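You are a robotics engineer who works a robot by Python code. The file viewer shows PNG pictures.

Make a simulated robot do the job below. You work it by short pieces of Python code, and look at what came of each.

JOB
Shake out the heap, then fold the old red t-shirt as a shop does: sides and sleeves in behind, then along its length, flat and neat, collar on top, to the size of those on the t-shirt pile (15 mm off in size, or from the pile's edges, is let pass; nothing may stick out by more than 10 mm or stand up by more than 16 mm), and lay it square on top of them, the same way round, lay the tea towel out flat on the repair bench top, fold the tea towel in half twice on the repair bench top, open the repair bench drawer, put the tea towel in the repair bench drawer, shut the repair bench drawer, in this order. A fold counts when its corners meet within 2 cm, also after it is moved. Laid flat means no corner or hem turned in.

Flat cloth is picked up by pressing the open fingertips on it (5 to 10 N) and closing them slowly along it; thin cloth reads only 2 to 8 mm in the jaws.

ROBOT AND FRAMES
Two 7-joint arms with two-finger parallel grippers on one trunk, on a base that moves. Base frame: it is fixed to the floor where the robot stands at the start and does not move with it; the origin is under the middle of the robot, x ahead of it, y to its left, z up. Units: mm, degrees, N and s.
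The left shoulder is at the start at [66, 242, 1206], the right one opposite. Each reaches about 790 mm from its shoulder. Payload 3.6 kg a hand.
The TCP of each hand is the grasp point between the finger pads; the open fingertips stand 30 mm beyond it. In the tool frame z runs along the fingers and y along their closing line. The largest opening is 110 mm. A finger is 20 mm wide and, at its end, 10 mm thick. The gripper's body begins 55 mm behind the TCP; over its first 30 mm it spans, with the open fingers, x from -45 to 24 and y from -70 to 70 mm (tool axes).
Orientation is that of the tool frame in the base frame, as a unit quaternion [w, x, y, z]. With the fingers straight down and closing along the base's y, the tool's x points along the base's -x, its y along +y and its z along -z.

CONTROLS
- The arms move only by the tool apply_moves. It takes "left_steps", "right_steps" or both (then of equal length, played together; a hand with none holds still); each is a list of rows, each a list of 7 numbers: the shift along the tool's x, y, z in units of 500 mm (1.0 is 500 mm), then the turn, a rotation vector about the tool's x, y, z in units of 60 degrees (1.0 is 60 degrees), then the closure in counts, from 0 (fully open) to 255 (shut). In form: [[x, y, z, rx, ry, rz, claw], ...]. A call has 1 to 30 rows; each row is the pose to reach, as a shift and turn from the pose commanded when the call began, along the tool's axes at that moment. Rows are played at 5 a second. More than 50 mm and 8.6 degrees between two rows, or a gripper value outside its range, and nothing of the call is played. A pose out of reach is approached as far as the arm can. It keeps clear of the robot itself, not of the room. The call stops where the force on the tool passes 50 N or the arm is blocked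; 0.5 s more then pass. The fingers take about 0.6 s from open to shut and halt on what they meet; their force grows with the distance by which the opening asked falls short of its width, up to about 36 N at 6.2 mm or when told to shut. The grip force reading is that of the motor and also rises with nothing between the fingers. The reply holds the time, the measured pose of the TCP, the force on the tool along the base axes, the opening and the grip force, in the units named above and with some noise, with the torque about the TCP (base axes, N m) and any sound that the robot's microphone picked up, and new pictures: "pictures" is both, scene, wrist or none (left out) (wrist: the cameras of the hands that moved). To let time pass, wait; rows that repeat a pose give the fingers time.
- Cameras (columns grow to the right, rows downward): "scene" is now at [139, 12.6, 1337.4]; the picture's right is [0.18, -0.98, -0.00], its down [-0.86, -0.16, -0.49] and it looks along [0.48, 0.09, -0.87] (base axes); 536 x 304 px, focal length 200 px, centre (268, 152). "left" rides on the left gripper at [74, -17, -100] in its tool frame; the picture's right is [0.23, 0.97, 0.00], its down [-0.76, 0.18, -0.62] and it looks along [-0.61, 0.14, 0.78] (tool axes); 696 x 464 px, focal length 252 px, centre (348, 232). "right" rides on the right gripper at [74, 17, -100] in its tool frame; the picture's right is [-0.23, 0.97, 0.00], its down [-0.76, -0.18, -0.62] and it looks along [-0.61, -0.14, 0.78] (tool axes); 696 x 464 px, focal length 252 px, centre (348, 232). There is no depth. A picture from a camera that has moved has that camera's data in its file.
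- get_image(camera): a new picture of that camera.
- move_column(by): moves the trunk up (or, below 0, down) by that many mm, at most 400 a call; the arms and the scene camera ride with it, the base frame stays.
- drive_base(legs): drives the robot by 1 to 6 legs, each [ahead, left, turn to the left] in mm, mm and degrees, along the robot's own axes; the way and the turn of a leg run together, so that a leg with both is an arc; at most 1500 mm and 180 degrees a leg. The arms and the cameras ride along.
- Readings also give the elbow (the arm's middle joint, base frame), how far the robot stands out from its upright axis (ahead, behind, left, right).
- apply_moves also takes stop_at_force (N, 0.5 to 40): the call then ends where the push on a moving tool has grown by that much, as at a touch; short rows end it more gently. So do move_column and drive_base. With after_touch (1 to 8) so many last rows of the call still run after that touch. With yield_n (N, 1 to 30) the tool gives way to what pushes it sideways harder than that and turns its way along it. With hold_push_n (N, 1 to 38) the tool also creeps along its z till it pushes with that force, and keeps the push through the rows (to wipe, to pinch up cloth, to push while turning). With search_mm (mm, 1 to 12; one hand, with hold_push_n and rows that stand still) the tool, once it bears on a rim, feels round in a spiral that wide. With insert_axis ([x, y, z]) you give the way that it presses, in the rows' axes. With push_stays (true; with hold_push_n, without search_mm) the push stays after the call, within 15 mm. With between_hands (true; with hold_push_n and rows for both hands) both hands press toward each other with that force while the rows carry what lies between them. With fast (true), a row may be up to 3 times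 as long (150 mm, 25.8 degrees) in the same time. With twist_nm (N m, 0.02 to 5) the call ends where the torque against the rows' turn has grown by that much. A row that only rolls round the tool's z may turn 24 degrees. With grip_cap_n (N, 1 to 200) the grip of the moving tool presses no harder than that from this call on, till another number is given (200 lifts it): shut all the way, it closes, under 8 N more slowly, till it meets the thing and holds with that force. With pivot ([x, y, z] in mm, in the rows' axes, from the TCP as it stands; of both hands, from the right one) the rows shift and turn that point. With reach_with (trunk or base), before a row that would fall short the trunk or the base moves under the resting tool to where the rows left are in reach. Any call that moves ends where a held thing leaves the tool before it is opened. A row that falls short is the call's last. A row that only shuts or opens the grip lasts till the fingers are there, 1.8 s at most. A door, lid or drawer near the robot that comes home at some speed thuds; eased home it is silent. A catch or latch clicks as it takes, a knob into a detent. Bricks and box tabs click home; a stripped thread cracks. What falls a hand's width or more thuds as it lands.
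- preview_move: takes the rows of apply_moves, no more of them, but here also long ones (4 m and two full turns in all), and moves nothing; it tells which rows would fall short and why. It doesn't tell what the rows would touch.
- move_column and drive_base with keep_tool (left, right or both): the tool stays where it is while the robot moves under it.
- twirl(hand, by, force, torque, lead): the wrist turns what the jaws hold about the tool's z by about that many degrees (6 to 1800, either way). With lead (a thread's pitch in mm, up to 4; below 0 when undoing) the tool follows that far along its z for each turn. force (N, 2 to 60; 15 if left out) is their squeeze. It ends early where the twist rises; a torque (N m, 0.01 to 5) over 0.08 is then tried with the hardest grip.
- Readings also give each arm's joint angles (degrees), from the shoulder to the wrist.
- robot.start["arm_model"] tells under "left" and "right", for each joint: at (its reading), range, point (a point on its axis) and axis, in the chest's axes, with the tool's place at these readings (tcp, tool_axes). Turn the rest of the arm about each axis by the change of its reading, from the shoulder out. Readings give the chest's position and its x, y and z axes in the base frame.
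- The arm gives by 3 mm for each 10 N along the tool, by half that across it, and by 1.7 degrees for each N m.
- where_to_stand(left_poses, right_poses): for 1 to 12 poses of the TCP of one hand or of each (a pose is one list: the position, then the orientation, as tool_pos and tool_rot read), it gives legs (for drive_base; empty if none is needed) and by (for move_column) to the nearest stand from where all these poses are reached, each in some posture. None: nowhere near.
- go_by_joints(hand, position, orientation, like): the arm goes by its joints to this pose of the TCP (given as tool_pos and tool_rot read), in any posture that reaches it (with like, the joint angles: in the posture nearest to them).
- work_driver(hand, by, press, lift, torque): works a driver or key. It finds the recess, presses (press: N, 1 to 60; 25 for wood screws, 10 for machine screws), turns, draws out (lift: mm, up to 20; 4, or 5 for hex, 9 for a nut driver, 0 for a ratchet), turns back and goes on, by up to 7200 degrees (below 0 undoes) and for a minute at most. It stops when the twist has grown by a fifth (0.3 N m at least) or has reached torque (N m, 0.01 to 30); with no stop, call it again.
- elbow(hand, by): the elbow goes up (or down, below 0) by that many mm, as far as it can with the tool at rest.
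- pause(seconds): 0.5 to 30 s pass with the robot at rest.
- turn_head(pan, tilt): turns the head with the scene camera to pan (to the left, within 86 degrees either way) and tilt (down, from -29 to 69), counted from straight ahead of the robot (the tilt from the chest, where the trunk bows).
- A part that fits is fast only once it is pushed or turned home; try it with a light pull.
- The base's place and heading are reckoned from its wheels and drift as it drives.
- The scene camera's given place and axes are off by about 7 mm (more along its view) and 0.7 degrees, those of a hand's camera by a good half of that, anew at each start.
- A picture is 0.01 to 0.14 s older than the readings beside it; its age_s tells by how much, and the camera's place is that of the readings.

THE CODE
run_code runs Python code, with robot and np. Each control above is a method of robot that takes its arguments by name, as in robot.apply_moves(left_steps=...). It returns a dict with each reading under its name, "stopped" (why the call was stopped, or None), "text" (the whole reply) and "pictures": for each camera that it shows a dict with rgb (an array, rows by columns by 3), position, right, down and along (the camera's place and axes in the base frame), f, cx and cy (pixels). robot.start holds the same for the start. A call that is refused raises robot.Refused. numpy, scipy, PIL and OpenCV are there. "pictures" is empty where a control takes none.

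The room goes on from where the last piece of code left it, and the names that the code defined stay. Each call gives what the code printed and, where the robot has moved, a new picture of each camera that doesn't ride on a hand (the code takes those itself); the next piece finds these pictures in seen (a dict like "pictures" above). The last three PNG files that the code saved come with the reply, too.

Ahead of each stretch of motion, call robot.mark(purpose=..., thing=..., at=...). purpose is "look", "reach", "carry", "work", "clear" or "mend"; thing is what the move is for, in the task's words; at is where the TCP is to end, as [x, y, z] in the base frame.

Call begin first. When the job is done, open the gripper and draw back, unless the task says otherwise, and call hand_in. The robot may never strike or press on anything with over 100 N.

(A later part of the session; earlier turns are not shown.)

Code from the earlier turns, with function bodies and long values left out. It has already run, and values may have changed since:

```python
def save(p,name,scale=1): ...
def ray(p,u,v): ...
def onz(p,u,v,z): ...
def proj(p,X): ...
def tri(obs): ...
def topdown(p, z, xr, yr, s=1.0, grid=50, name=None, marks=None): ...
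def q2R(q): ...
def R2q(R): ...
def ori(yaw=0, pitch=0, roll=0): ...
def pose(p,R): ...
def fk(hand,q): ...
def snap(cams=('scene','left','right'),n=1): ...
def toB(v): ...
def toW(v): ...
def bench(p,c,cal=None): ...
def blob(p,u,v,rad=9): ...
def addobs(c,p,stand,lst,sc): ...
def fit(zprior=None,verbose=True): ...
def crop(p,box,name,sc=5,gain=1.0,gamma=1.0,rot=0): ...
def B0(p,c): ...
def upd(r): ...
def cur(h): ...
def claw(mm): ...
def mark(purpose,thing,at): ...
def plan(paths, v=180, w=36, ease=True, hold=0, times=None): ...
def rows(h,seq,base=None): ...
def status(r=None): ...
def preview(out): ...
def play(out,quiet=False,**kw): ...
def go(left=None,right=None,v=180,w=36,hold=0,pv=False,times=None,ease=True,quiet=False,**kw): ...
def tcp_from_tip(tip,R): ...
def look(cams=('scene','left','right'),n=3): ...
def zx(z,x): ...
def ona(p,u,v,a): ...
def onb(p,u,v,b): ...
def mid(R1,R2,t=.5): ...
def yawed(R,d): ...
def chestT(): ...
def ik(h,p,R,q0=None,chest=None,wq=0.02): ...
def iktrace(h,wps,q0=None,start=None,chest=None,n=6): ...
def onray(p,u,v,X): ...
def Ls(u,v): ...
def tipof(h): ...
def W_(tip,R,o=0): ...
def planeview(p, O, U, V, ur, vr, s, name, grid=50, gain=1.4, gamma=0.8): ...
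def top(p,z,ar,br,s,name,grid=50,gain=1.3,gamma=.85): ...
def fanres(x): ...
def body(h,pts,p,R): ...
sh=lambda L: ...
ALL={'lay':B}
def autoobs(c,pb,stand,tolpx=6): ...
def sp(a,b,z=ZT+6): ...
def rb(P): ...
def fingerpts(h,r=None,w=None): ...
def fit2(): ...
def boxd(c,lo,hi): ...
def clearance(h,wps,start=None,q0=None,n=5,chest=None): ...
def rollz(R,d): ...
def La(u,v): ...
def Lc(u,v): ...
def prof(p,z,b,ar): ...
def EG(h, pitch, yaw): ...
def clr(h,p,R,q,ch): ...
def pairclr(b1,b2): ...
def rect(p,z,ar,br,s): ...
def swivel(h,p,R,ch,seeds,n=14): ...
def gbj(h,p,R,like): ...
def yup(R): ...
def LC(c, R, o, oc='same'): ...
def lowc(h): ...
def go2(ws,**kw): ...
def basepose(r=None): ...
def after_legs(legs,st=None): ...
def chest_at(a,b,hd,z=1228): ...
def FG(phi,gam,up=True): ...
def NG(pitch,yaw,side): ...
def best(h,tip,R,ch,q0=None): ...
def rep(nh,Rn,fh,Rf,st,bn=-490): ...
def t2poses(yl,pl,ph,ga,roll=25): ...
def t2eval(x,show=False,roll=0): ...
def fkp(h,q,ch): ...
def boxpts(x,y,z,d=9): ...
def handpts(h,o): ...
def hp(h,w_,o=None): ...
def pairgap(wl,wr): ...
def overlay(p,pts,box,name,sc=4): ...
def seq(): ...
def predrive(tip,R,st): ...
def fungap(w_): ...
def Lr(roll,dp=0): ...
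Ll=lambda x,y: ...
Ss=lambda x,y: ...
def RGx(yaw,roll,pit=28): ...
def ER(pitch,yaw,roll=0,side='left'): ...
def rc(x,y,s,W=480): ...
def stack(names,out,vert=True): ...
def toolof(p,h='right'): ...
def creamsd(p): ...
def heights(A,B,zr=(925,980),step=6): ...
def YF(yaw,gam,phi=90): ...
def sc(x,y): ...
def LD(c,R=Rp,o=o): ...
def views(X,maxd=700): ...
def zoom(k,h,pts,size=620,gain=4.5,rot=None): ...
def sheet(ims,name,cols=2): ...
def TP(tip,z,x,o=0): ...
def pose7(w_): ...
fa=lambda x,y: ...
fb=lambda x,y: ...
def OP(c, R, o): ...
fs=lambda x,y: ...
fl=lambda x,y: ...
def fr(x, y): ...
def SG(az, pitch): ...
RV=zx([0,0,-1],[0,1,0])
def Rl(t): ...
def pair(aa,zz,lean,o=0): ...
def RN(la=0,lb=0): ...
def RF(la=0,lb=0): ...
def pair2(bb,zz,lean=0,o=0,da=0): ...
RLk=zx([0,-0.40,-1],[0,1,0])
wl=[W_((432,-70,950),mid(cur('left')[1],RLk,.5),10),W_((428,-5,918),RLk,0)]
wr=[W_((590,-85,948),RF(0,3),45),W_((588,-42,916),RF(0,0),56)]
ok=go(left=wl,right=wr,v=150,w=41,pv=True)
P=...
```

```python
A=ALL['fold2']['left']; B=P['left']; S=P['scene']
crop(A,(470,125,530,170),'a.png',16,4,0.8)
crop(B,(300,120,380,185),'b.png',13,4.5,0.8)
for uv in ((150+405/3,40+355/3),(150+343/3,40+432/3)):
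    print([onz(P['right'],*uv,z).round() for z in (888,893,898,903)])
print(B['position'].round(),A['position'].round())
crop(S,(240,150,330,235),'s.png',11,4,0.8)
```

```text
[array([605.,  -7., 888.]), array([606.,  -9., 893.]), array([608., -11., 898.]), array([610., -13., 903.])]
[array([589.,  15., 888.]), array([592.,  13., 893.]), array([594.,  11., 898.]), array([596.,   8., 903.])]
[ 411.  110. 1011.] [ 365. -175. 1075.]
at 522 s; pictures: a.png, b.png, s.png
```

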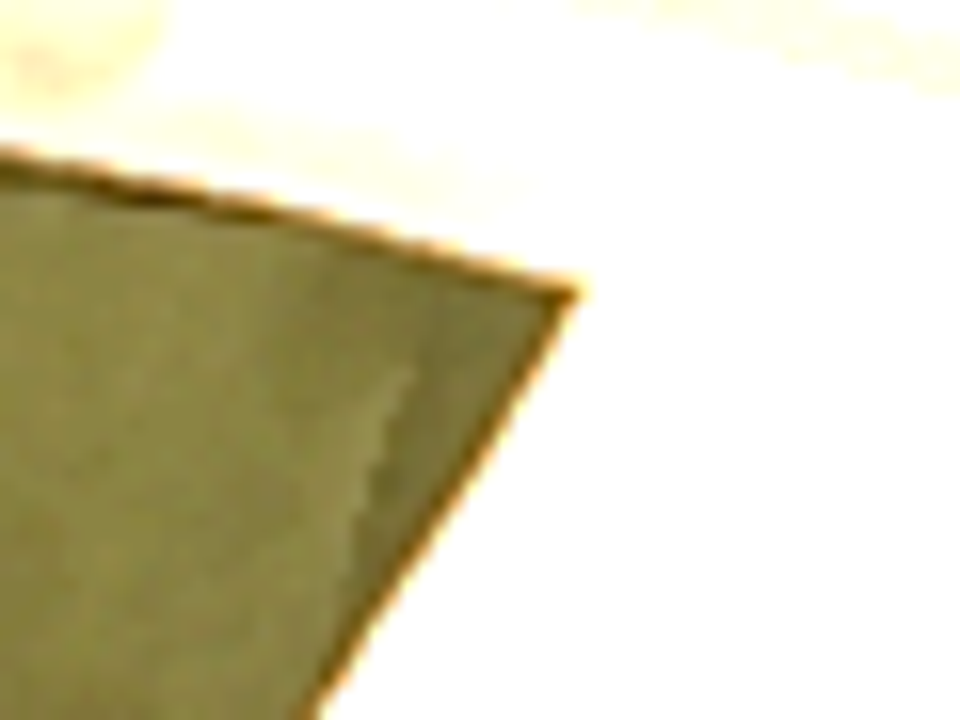

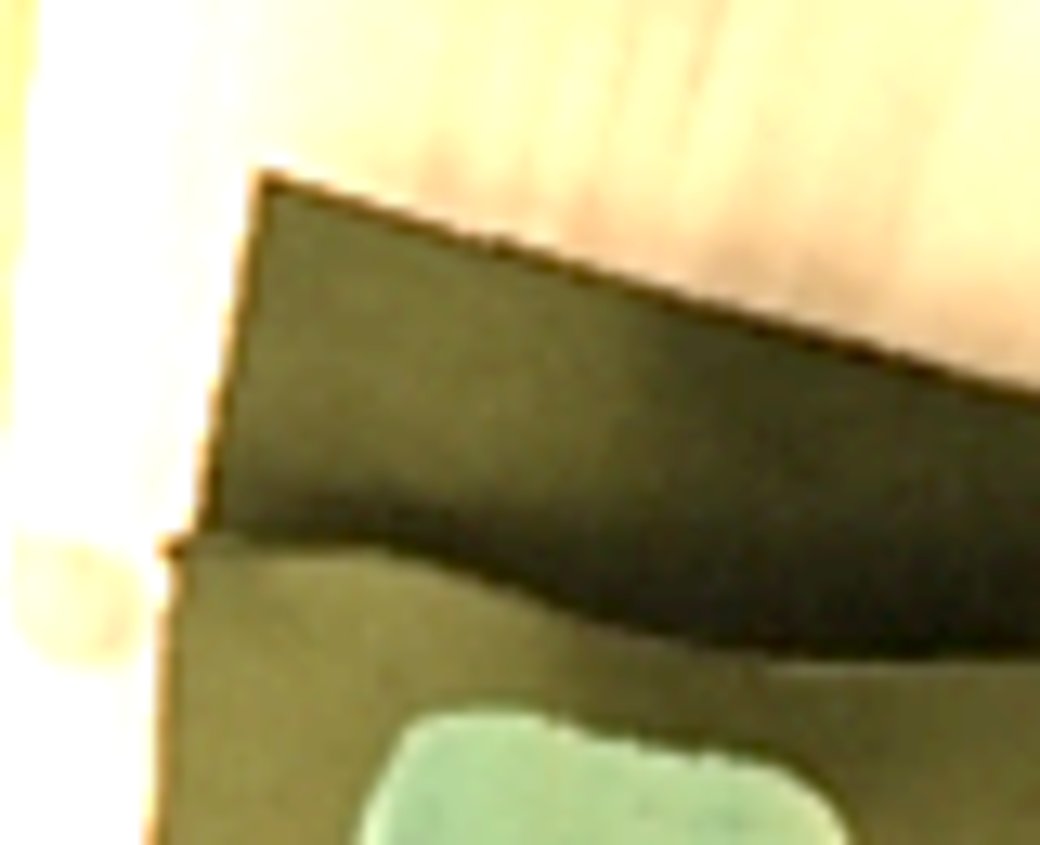

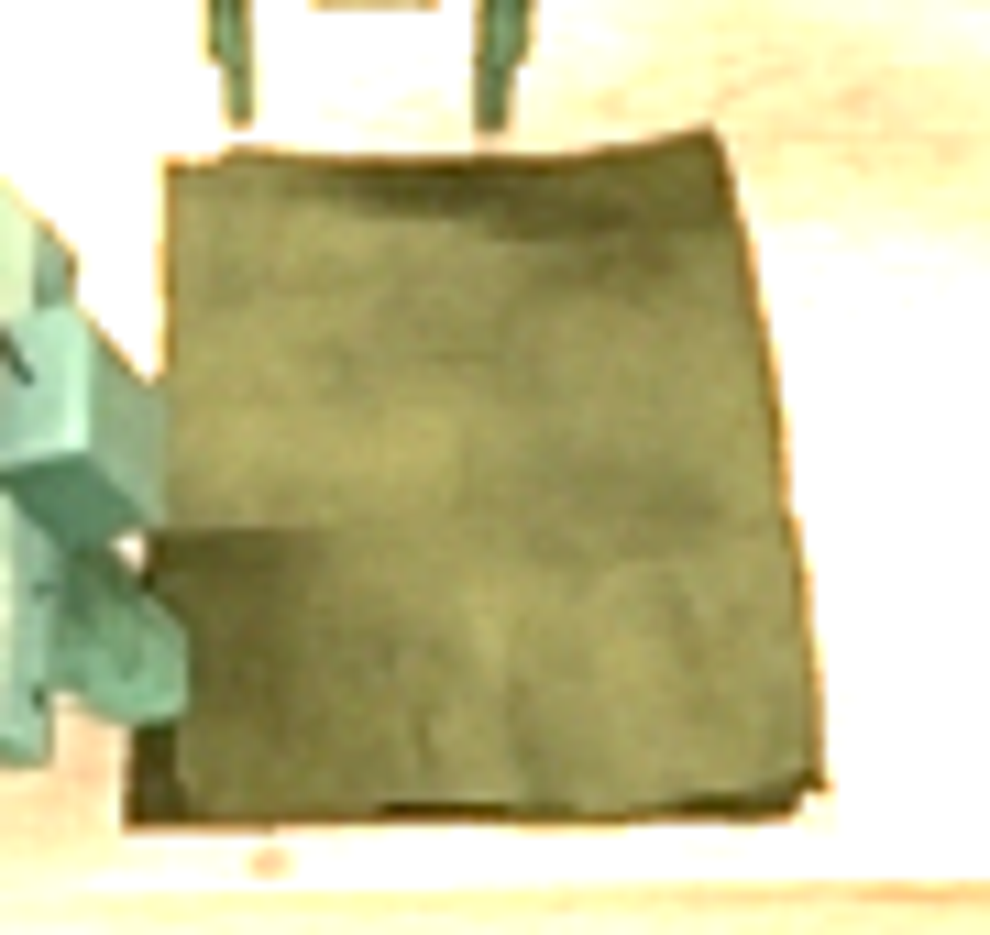

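```python
P=look(n=10); B=P['left']; S=P['scene']
for z in (884,888,892,896): print(z,'T',onz(B,312.3,161.9,z).round(1),onz(S,256.8,224.1,z).round(1),'L',onz(B,320,133,z).round(1),onz(S,251.5,225.3,z).round(1))
top(S,888,(380,640),(-200,60),4,'s.png',20,3.2,0.8)
top(P['right'],892,(520,640),(-180,40),5,'r.png',10,3.5,0.8)
crop(B,(440,170,600,260),'b.png',7,4.5,0.8)
```

```text
884 T [404.3 -21.  884. ] [413.1  -8.3 884. ] L [406.5   4.3 884. ] [410.    5.1 884. ]
888 T [404.5 -16.9 888. ] [411.6  -8.5 888. ] L [406.7   7.6 888. ] [408.5   4.7 888. ]
892 T [404.7 -12.8 892. ] [410.1  -8.7 892. ] L [406.8  10.9 892. ] [407.    4.4 892. ]
896 T [405.   -8.6 896. ] [408.5  -9.  896. ] L [407.   14.3 896. ] [405.5   4.1 896. ]
at 522 s; pictures: s.png, r.png, b.png
```

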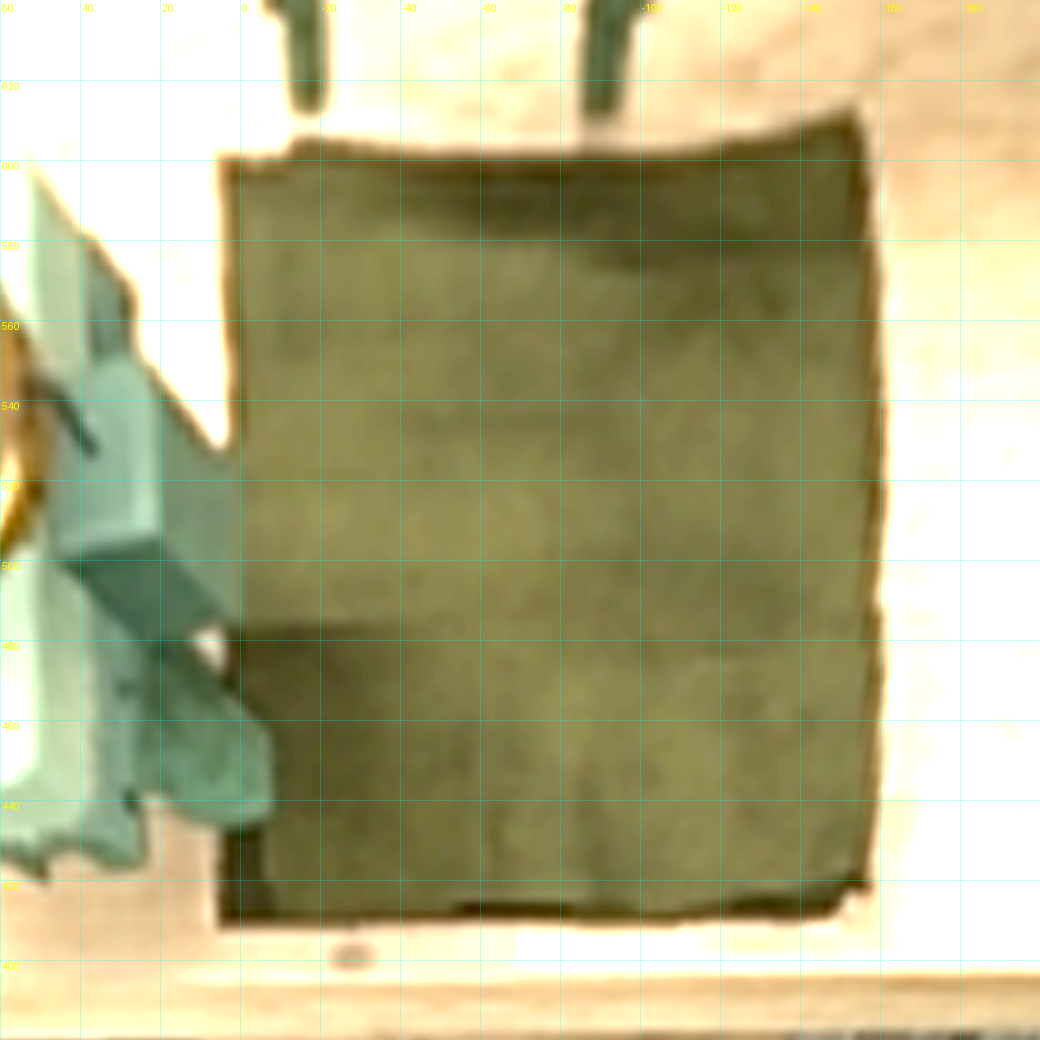

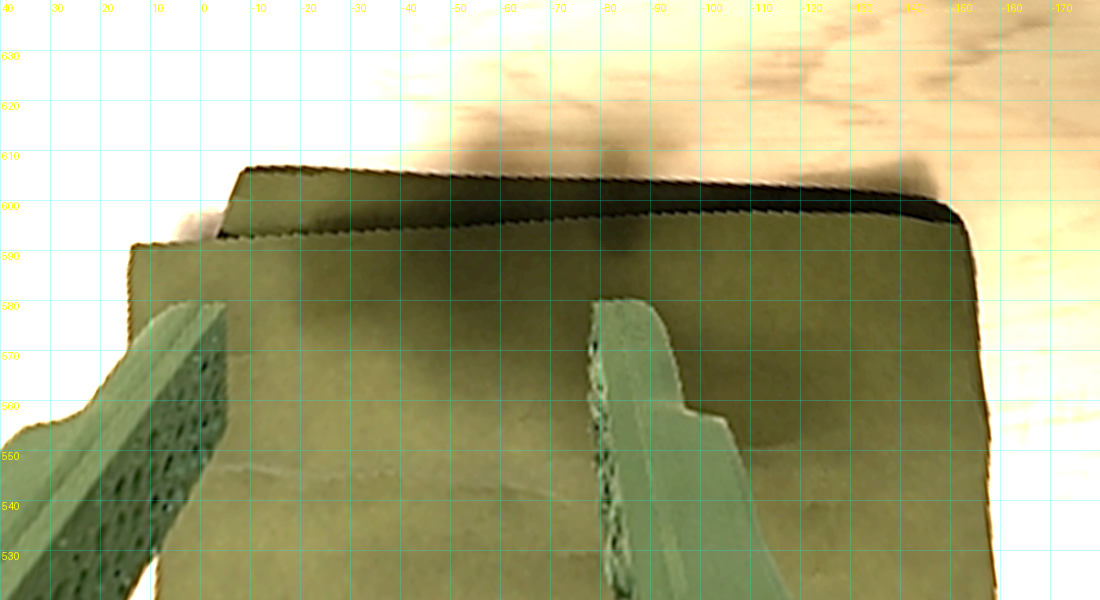

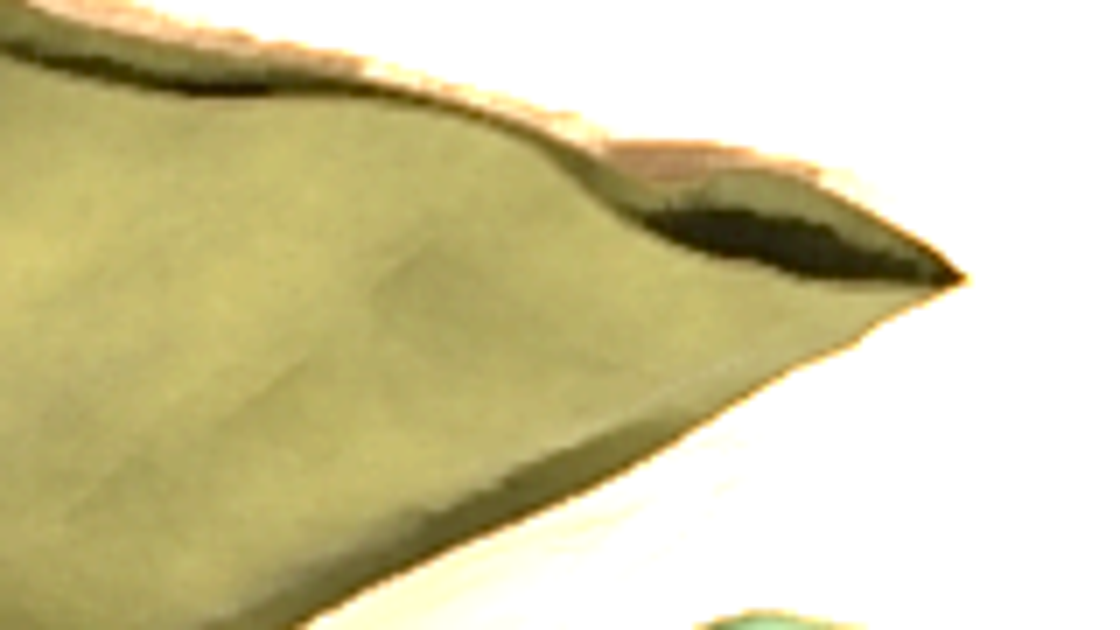

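```python
crop(B,(260,180,560,330),'b.png',4,3.5,0.8)
top(B,884,(380,700),(-260,20),3.6,'t.png',20,3.5,0.8)
top(A,884,(380,640),(-200,20),4,'a.png',20,3.5,0.8)
print(S['position'].round(),P['right']['position'].round())
```

```text
[ 220.  -37. 1391.] [ 662.  -66. 1059.]
at 522 s; pictures: b.png, t.png, a.png
```

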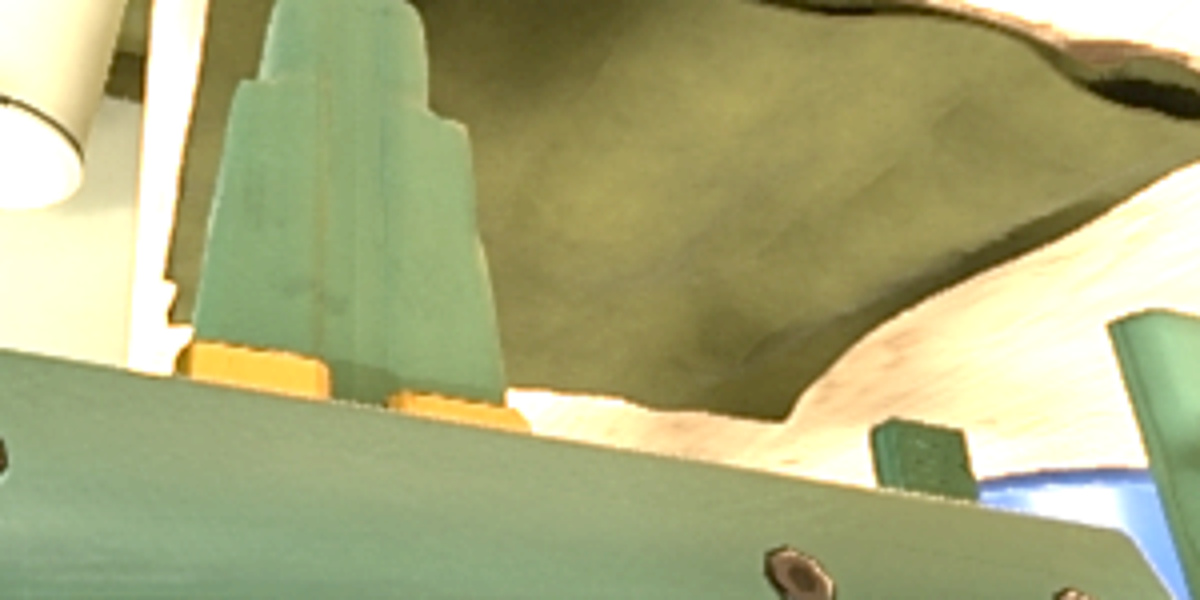

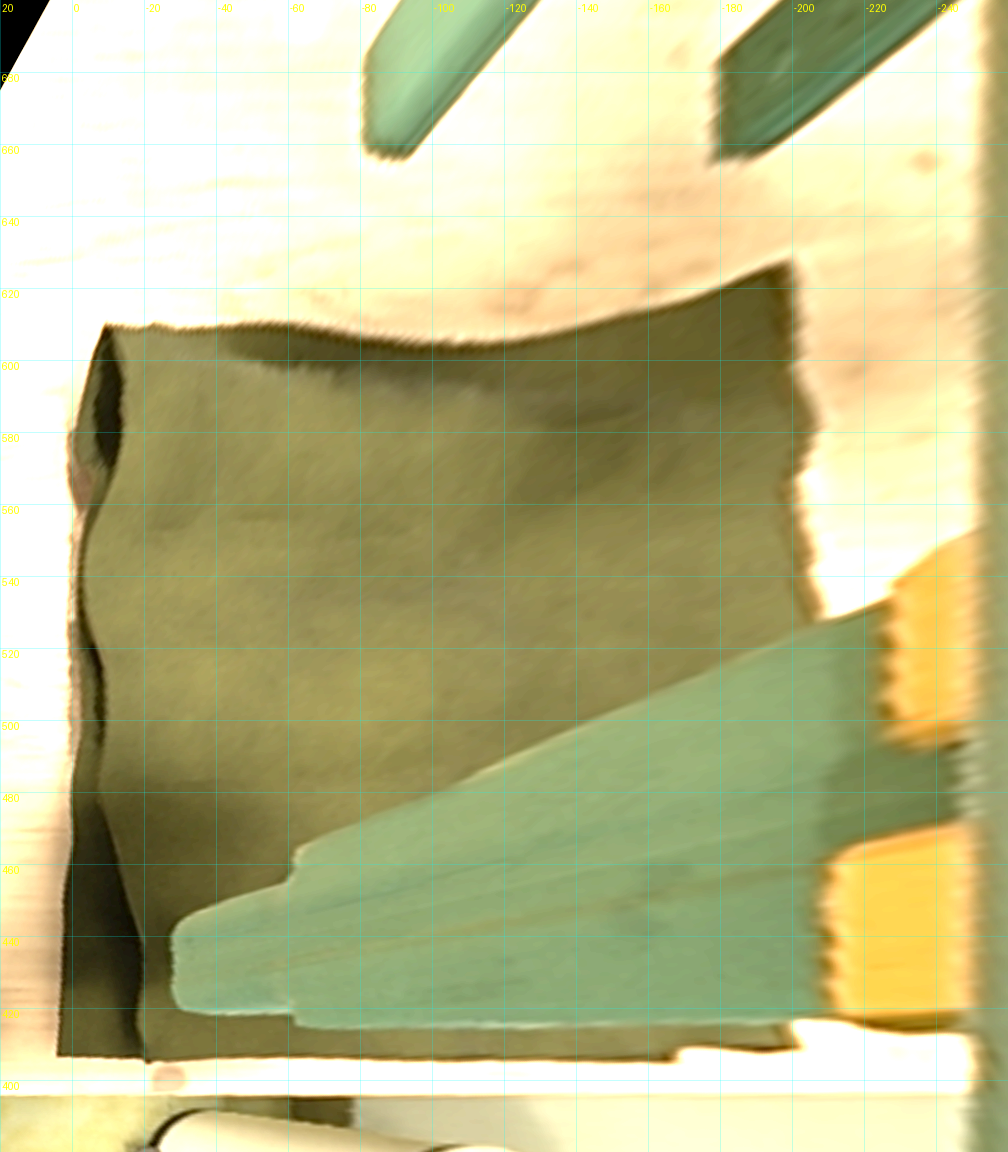

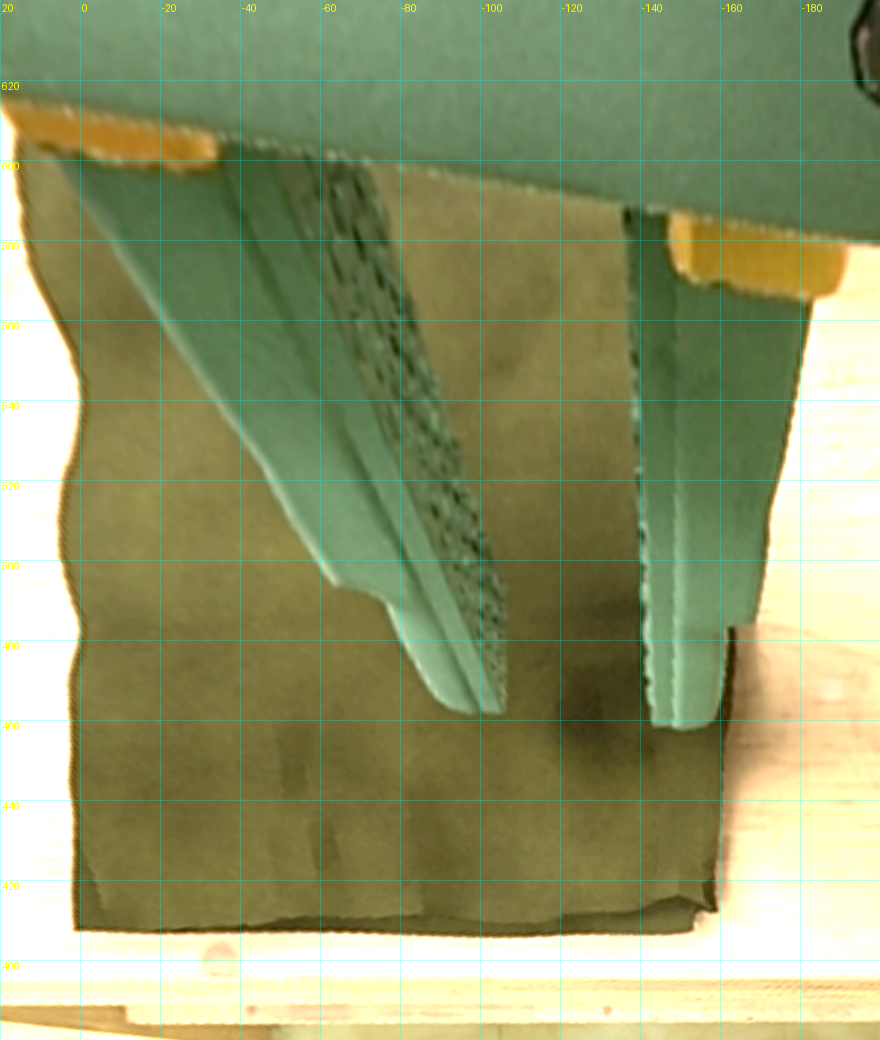

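```python
mark('work','tea towel',[582,-158,921])
r=go(right=[W_((582,-110,928),RF(),10),W_((578,-138,916),RF(),0)],v=110,quiet=True)
P0=look(('left','right'),n=2)
r=go(right=[W_((578,-138,905),RF(),0),W_((579,-145,903),RF(),0),W_((580,-152,899),RF(),0),W_((581,-157,894),RF(),0)],times=[0.4,0.3,0.3,0.3],ease=False)
print(tipof('right'))
P=look(n=4); S=P['scene']
top(S,888,(380,640),(-200,60),4,'s.png',20,3.2,0.8)
crop(P['right'],(60,100,450,300),'r.png',3,3.5,0.8)
crop(P['left'],(280,110,600,320),'b.png',3.6,3.5,0.8)
```

```text
left [427.3   7.  946. ] z [ 0.   -0.37 -0.93] x [-0.    0.93 -0.37] F [-0.8  0.5 -0.2] w 0.0 g 26.8 elb [ 378.  363. 1131.] q [ 72.  37. -87. 123.  93. -82.  19.]
right [ 581.2 -156.1  924.6] z [ 0.01  0.   -1.  ] x [ 1.   -0.    0.01] F [-0.3  0.5  1.9] w 0.0 g 28.3 elb [ 425. -382. 1210.] q [  92.   23. -108.   84. -116.   84.   38.]
stopped: None clock 525.0 chest [ 111.  -43. 1240.] []
[ 581.38108311 -156.04908844  894.60059993]
at 525 s; pictures: scene, s.png, r.png, b.png
```

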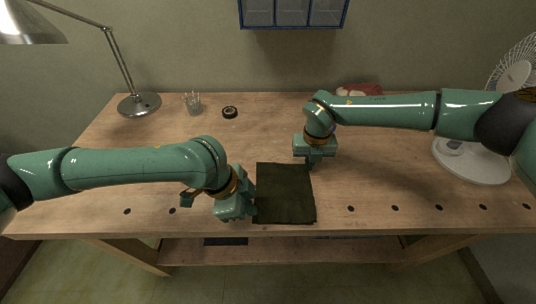

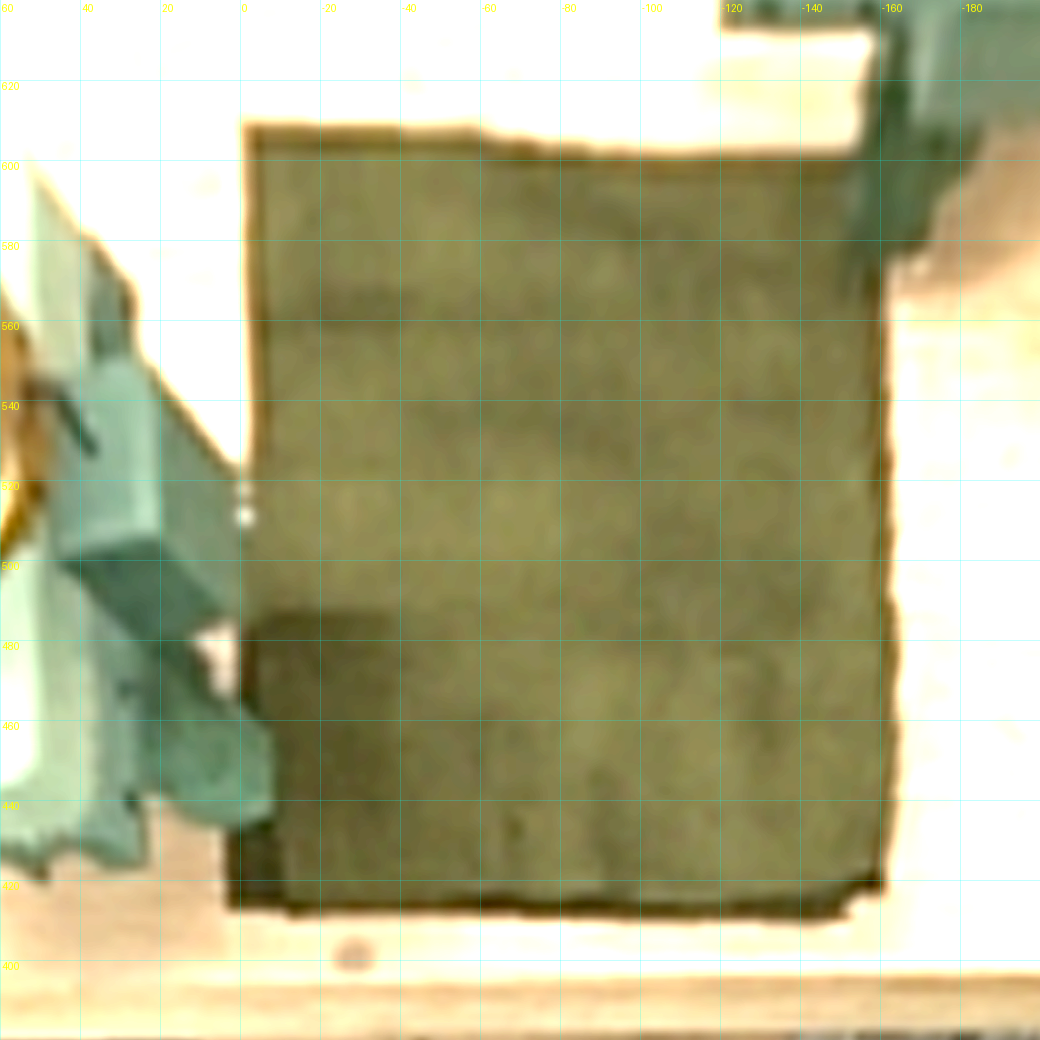

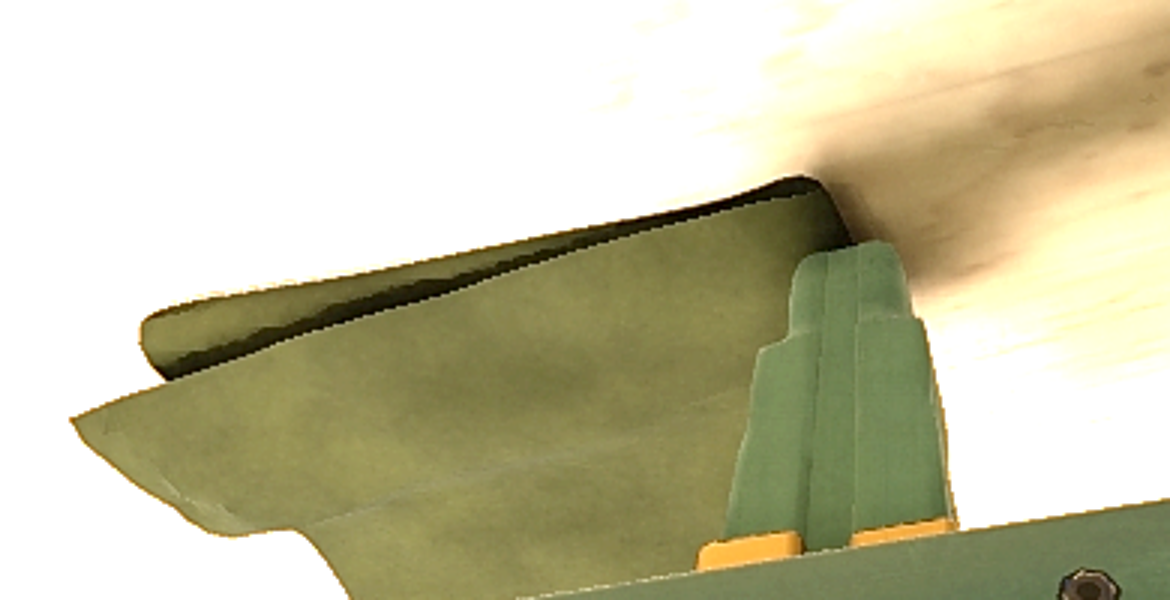

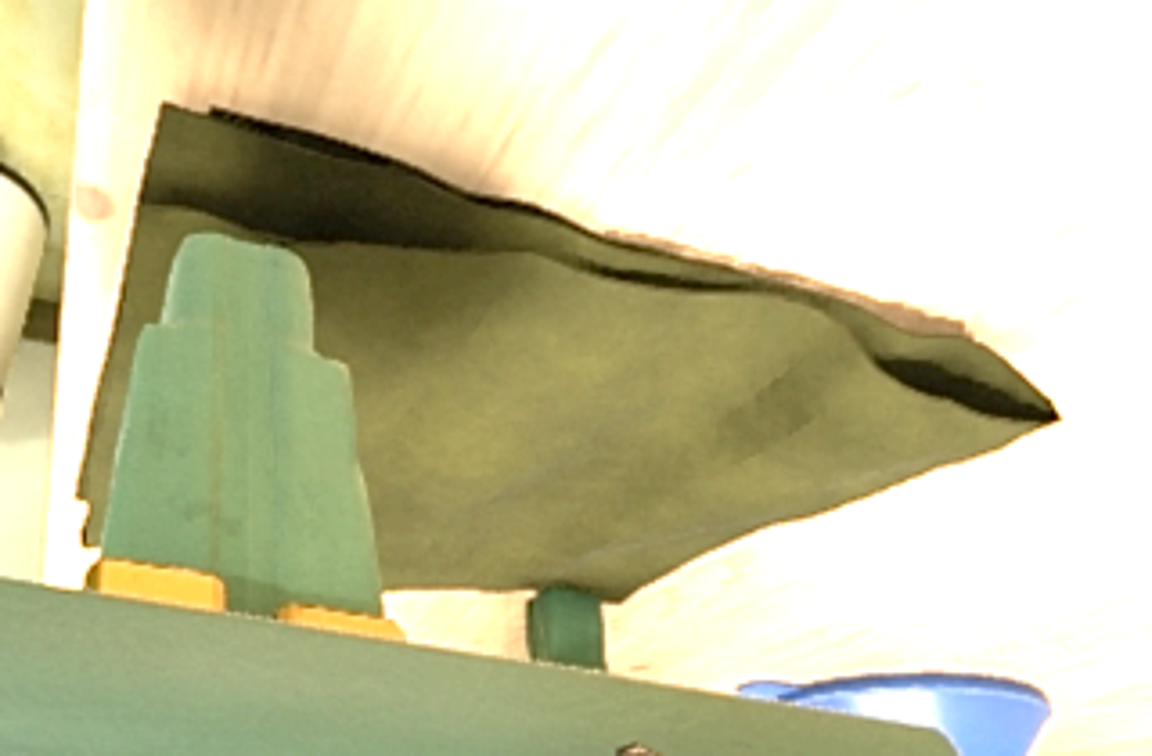

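```python
P=look(n=10); S=P['scene']; B=P['left']
top(B,884,(390,490),(-50,30),10,'b.png',10,5,0.7)
top(S,884,(390,490),(-80,30),9,'s.png',10,4,0.8)
top(P['right'],890,(520,640),(-180,60),4.6,'r.png',10,3.5,0.8)
print(P['right']['position'].round())
```

```text
[ 655. -175. 1024.]
at 525 s; pictures: b.png, s.png, r.png
```

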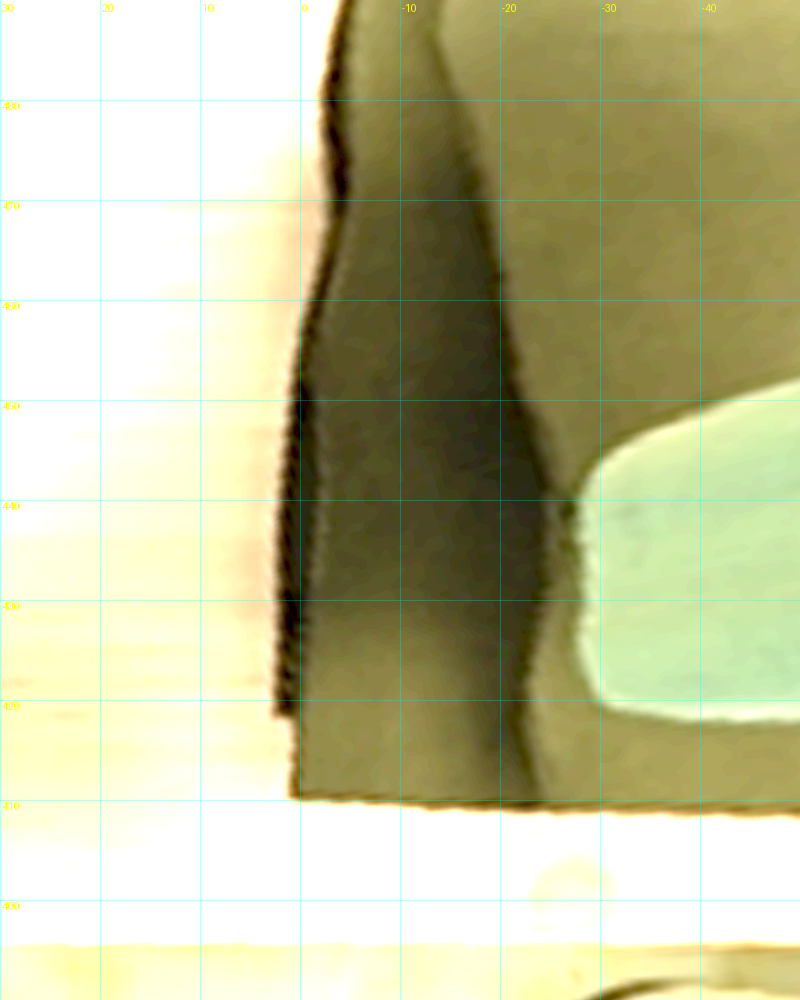

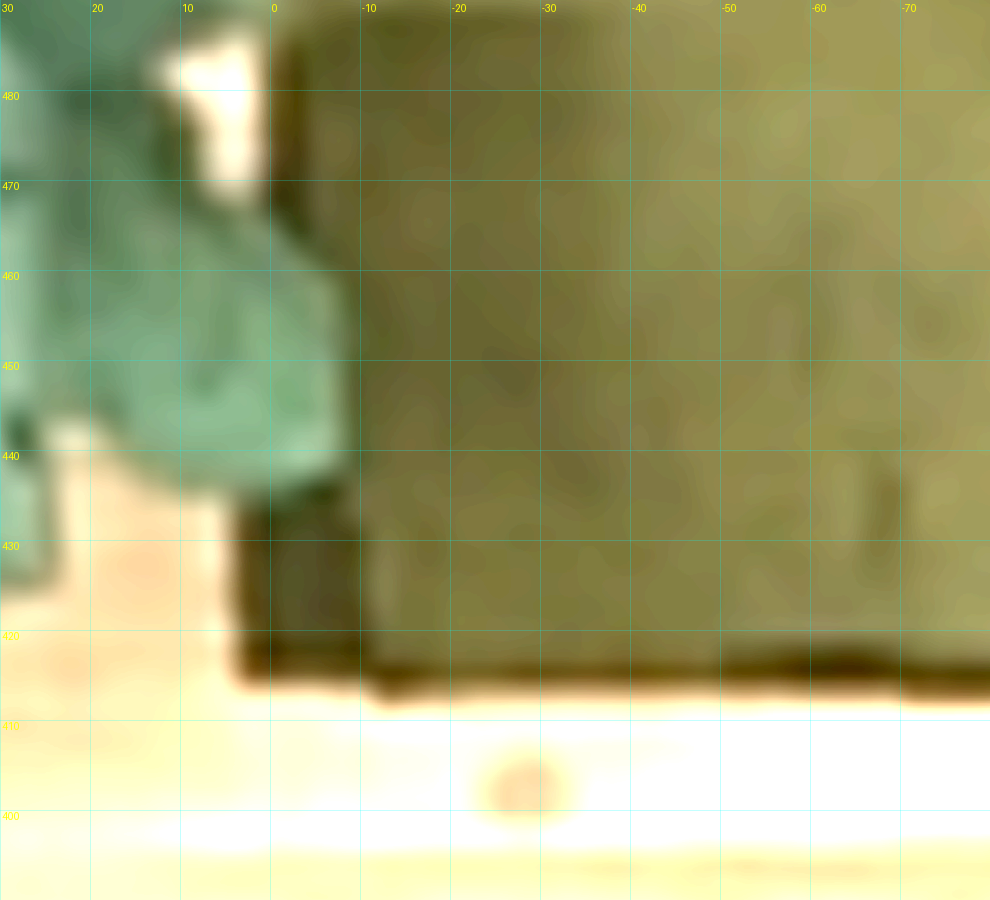

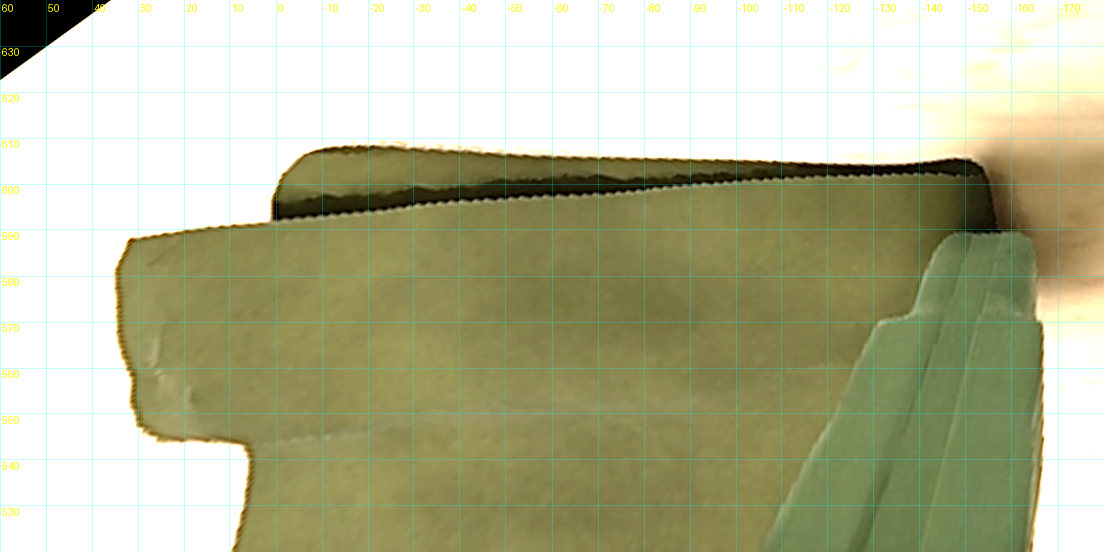

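```python
r=go(right=[W_((581,-158,886),RF(),0)],times=[0.6],ease=False,stop_at_force=4); print(tipof('right'))
r=go(right=[W_((581,-156,905),RF(),0),W_((584,-110,935),RF(),0)],v=90,quiet=True)
P=look(n=8); S=P['scene']; B=P['left']
top(B,884,(390,630),(-60,30),4.6,'b.png',10,5,0.7)
top(S,888,(380,640),(-200,60),4,'s.png',20,3.2,0.8)
top(P['right'],892,(520,640),(-180,60),4.6,'r.png',10,3.5,0.8)
print(P['right']['position'].round())
```

```text
left [427.3   7.  946. ] z [ 0.   -0.37 -0.93] x [-0.    0.93 -0.37] F [-0.6  0.5  0.1] w 0.0 g 27.2 elb [ 378.  363. 1131.] q [ 72.  37. -87. 123.  93. -82.  19.]
right [ 581.  -157.5  923.7] z [ 0.  0. -1.] x [1. 0. 0.] F [-0.1  0.2 -0.1] w 0.0 g 27.7 elb [ 425. -383. 1210.] q [  92.   23. -108.   84. -116.   84.   37.]
stopped: stopped in row 3 (right hand): the force on the tool changed by as much as was asked; the commanded pose now lies on the row's line, as far along as the tool got clock 526.0 chest [ 111.  -43. 1240.] []
[ 581.07850237 -157.42897409  893.70011996]
[ 659. -127. 1063.]
at 528 s; pictures: scene, b.png, s.png, r.png
```

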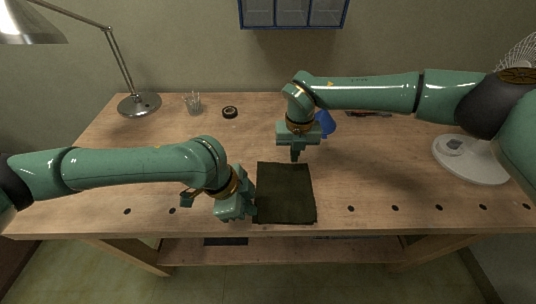

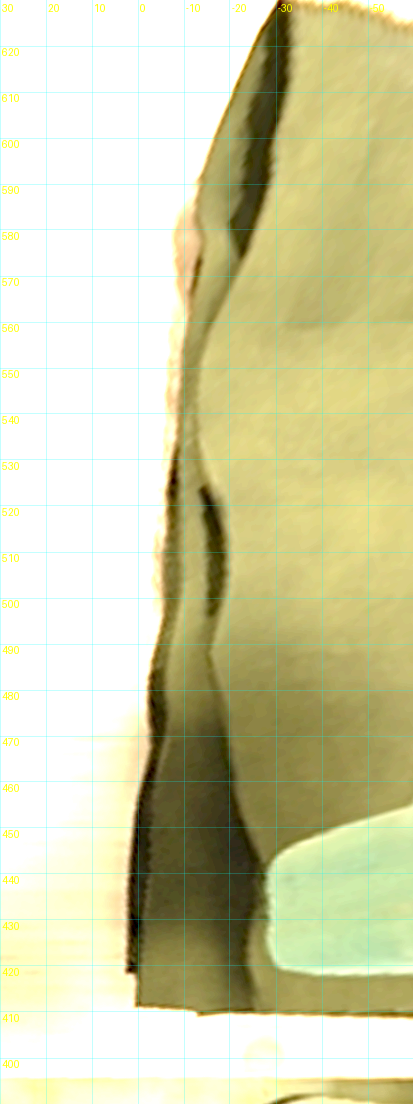

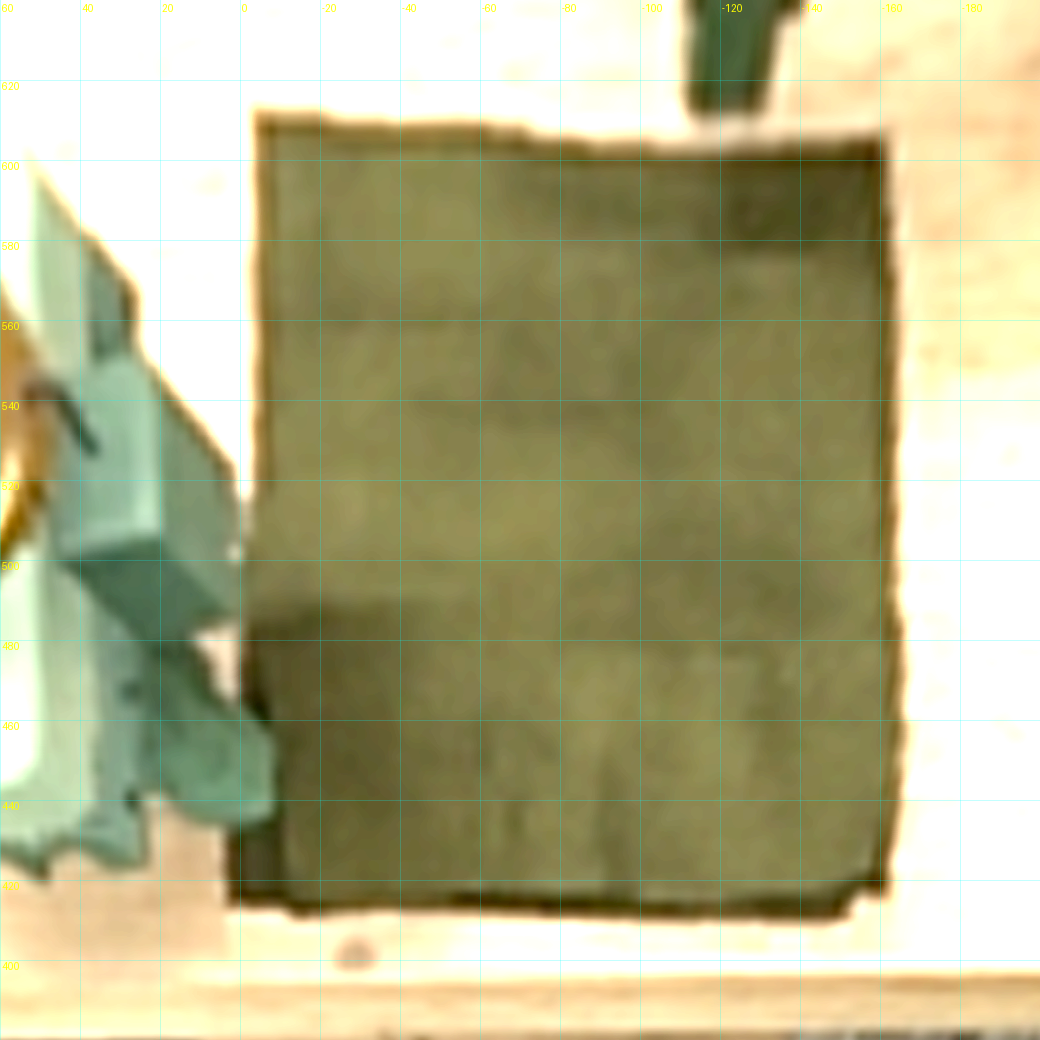

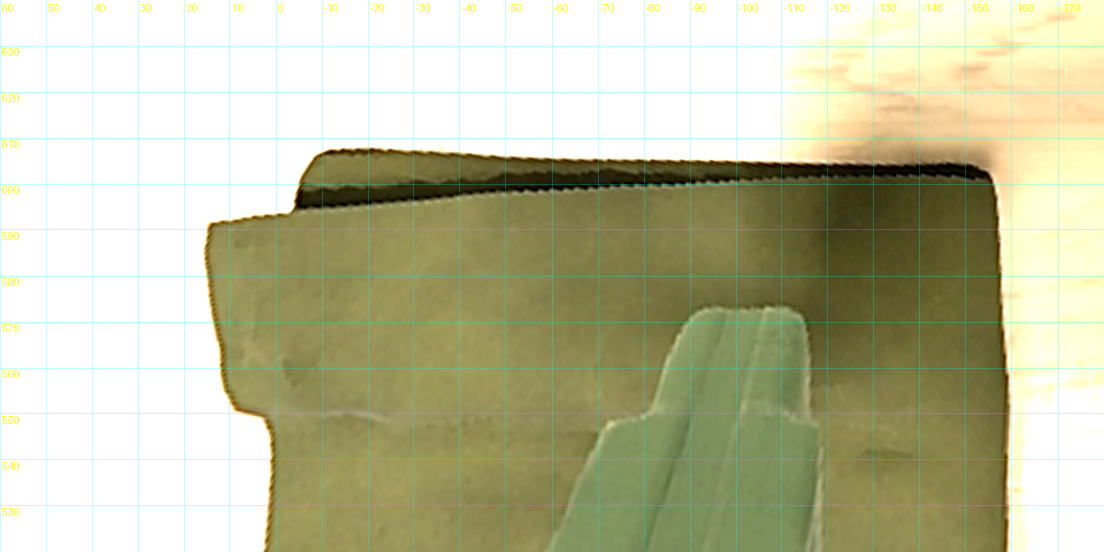

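```python
wr=[W_((500,-160,935),RF(),0),W_((440,-164,914),RF(),0)]
wl=[W_((429,3,910),mid(RLk,RV,.6),0),W_((430,6,892),RV,0)]
print([pairgap(a_,b_) for a_,b_ in zip(wl,wr)])
ok=go(left=wl,right=wr,v=130,pv=True); print(ok['text'][:300])
if 'every row is in reach' in ok['text']:
    mark('mend','tea towel',[430,-4,913])
    r=go(left=wl,right=wr,v=130)
    P=look(n=4); B=P['left']
    top(B,884,(390,490),(-50,30),10,'b.png',10,5,0.7)
    top(P['right'],900,(380,520),(-210,-90),6,'r.png',10,3.5,0.8)
    print(P['right']['position'].round(),B['position'].round())
```

```text
[63.7, 55.1]
rows 7
PREVIEW every row is in reach
every row is in reach
left [430.3   6.6 921.7] z [ 0.  0. -1.] x [-0.  1.  0.] F [-0.5  0.5  0.1] w 0.0 g 27.3 elb [ 422.  292. 1158.] q [ 81.  23. -99. 114. 102. -99.  35.]
right [ 439.5 -164.5  944.2] z [ 0.    0.01 -1.  ] x [1. 0. 0.] F [-0.2  0.3 -0.2] w 0.0 g 28.1 elb [ 401. -439. 1222.] q [  95.   34. -109.  121. -127.   87.   63.]
stopped: None clock 529.3 chest [ 111.  -43. 1240.] []
[ 514. -183. 1044.] [ 414.   78. 1020.]
at 529 s; pictures: scene, b.png, r.png
```

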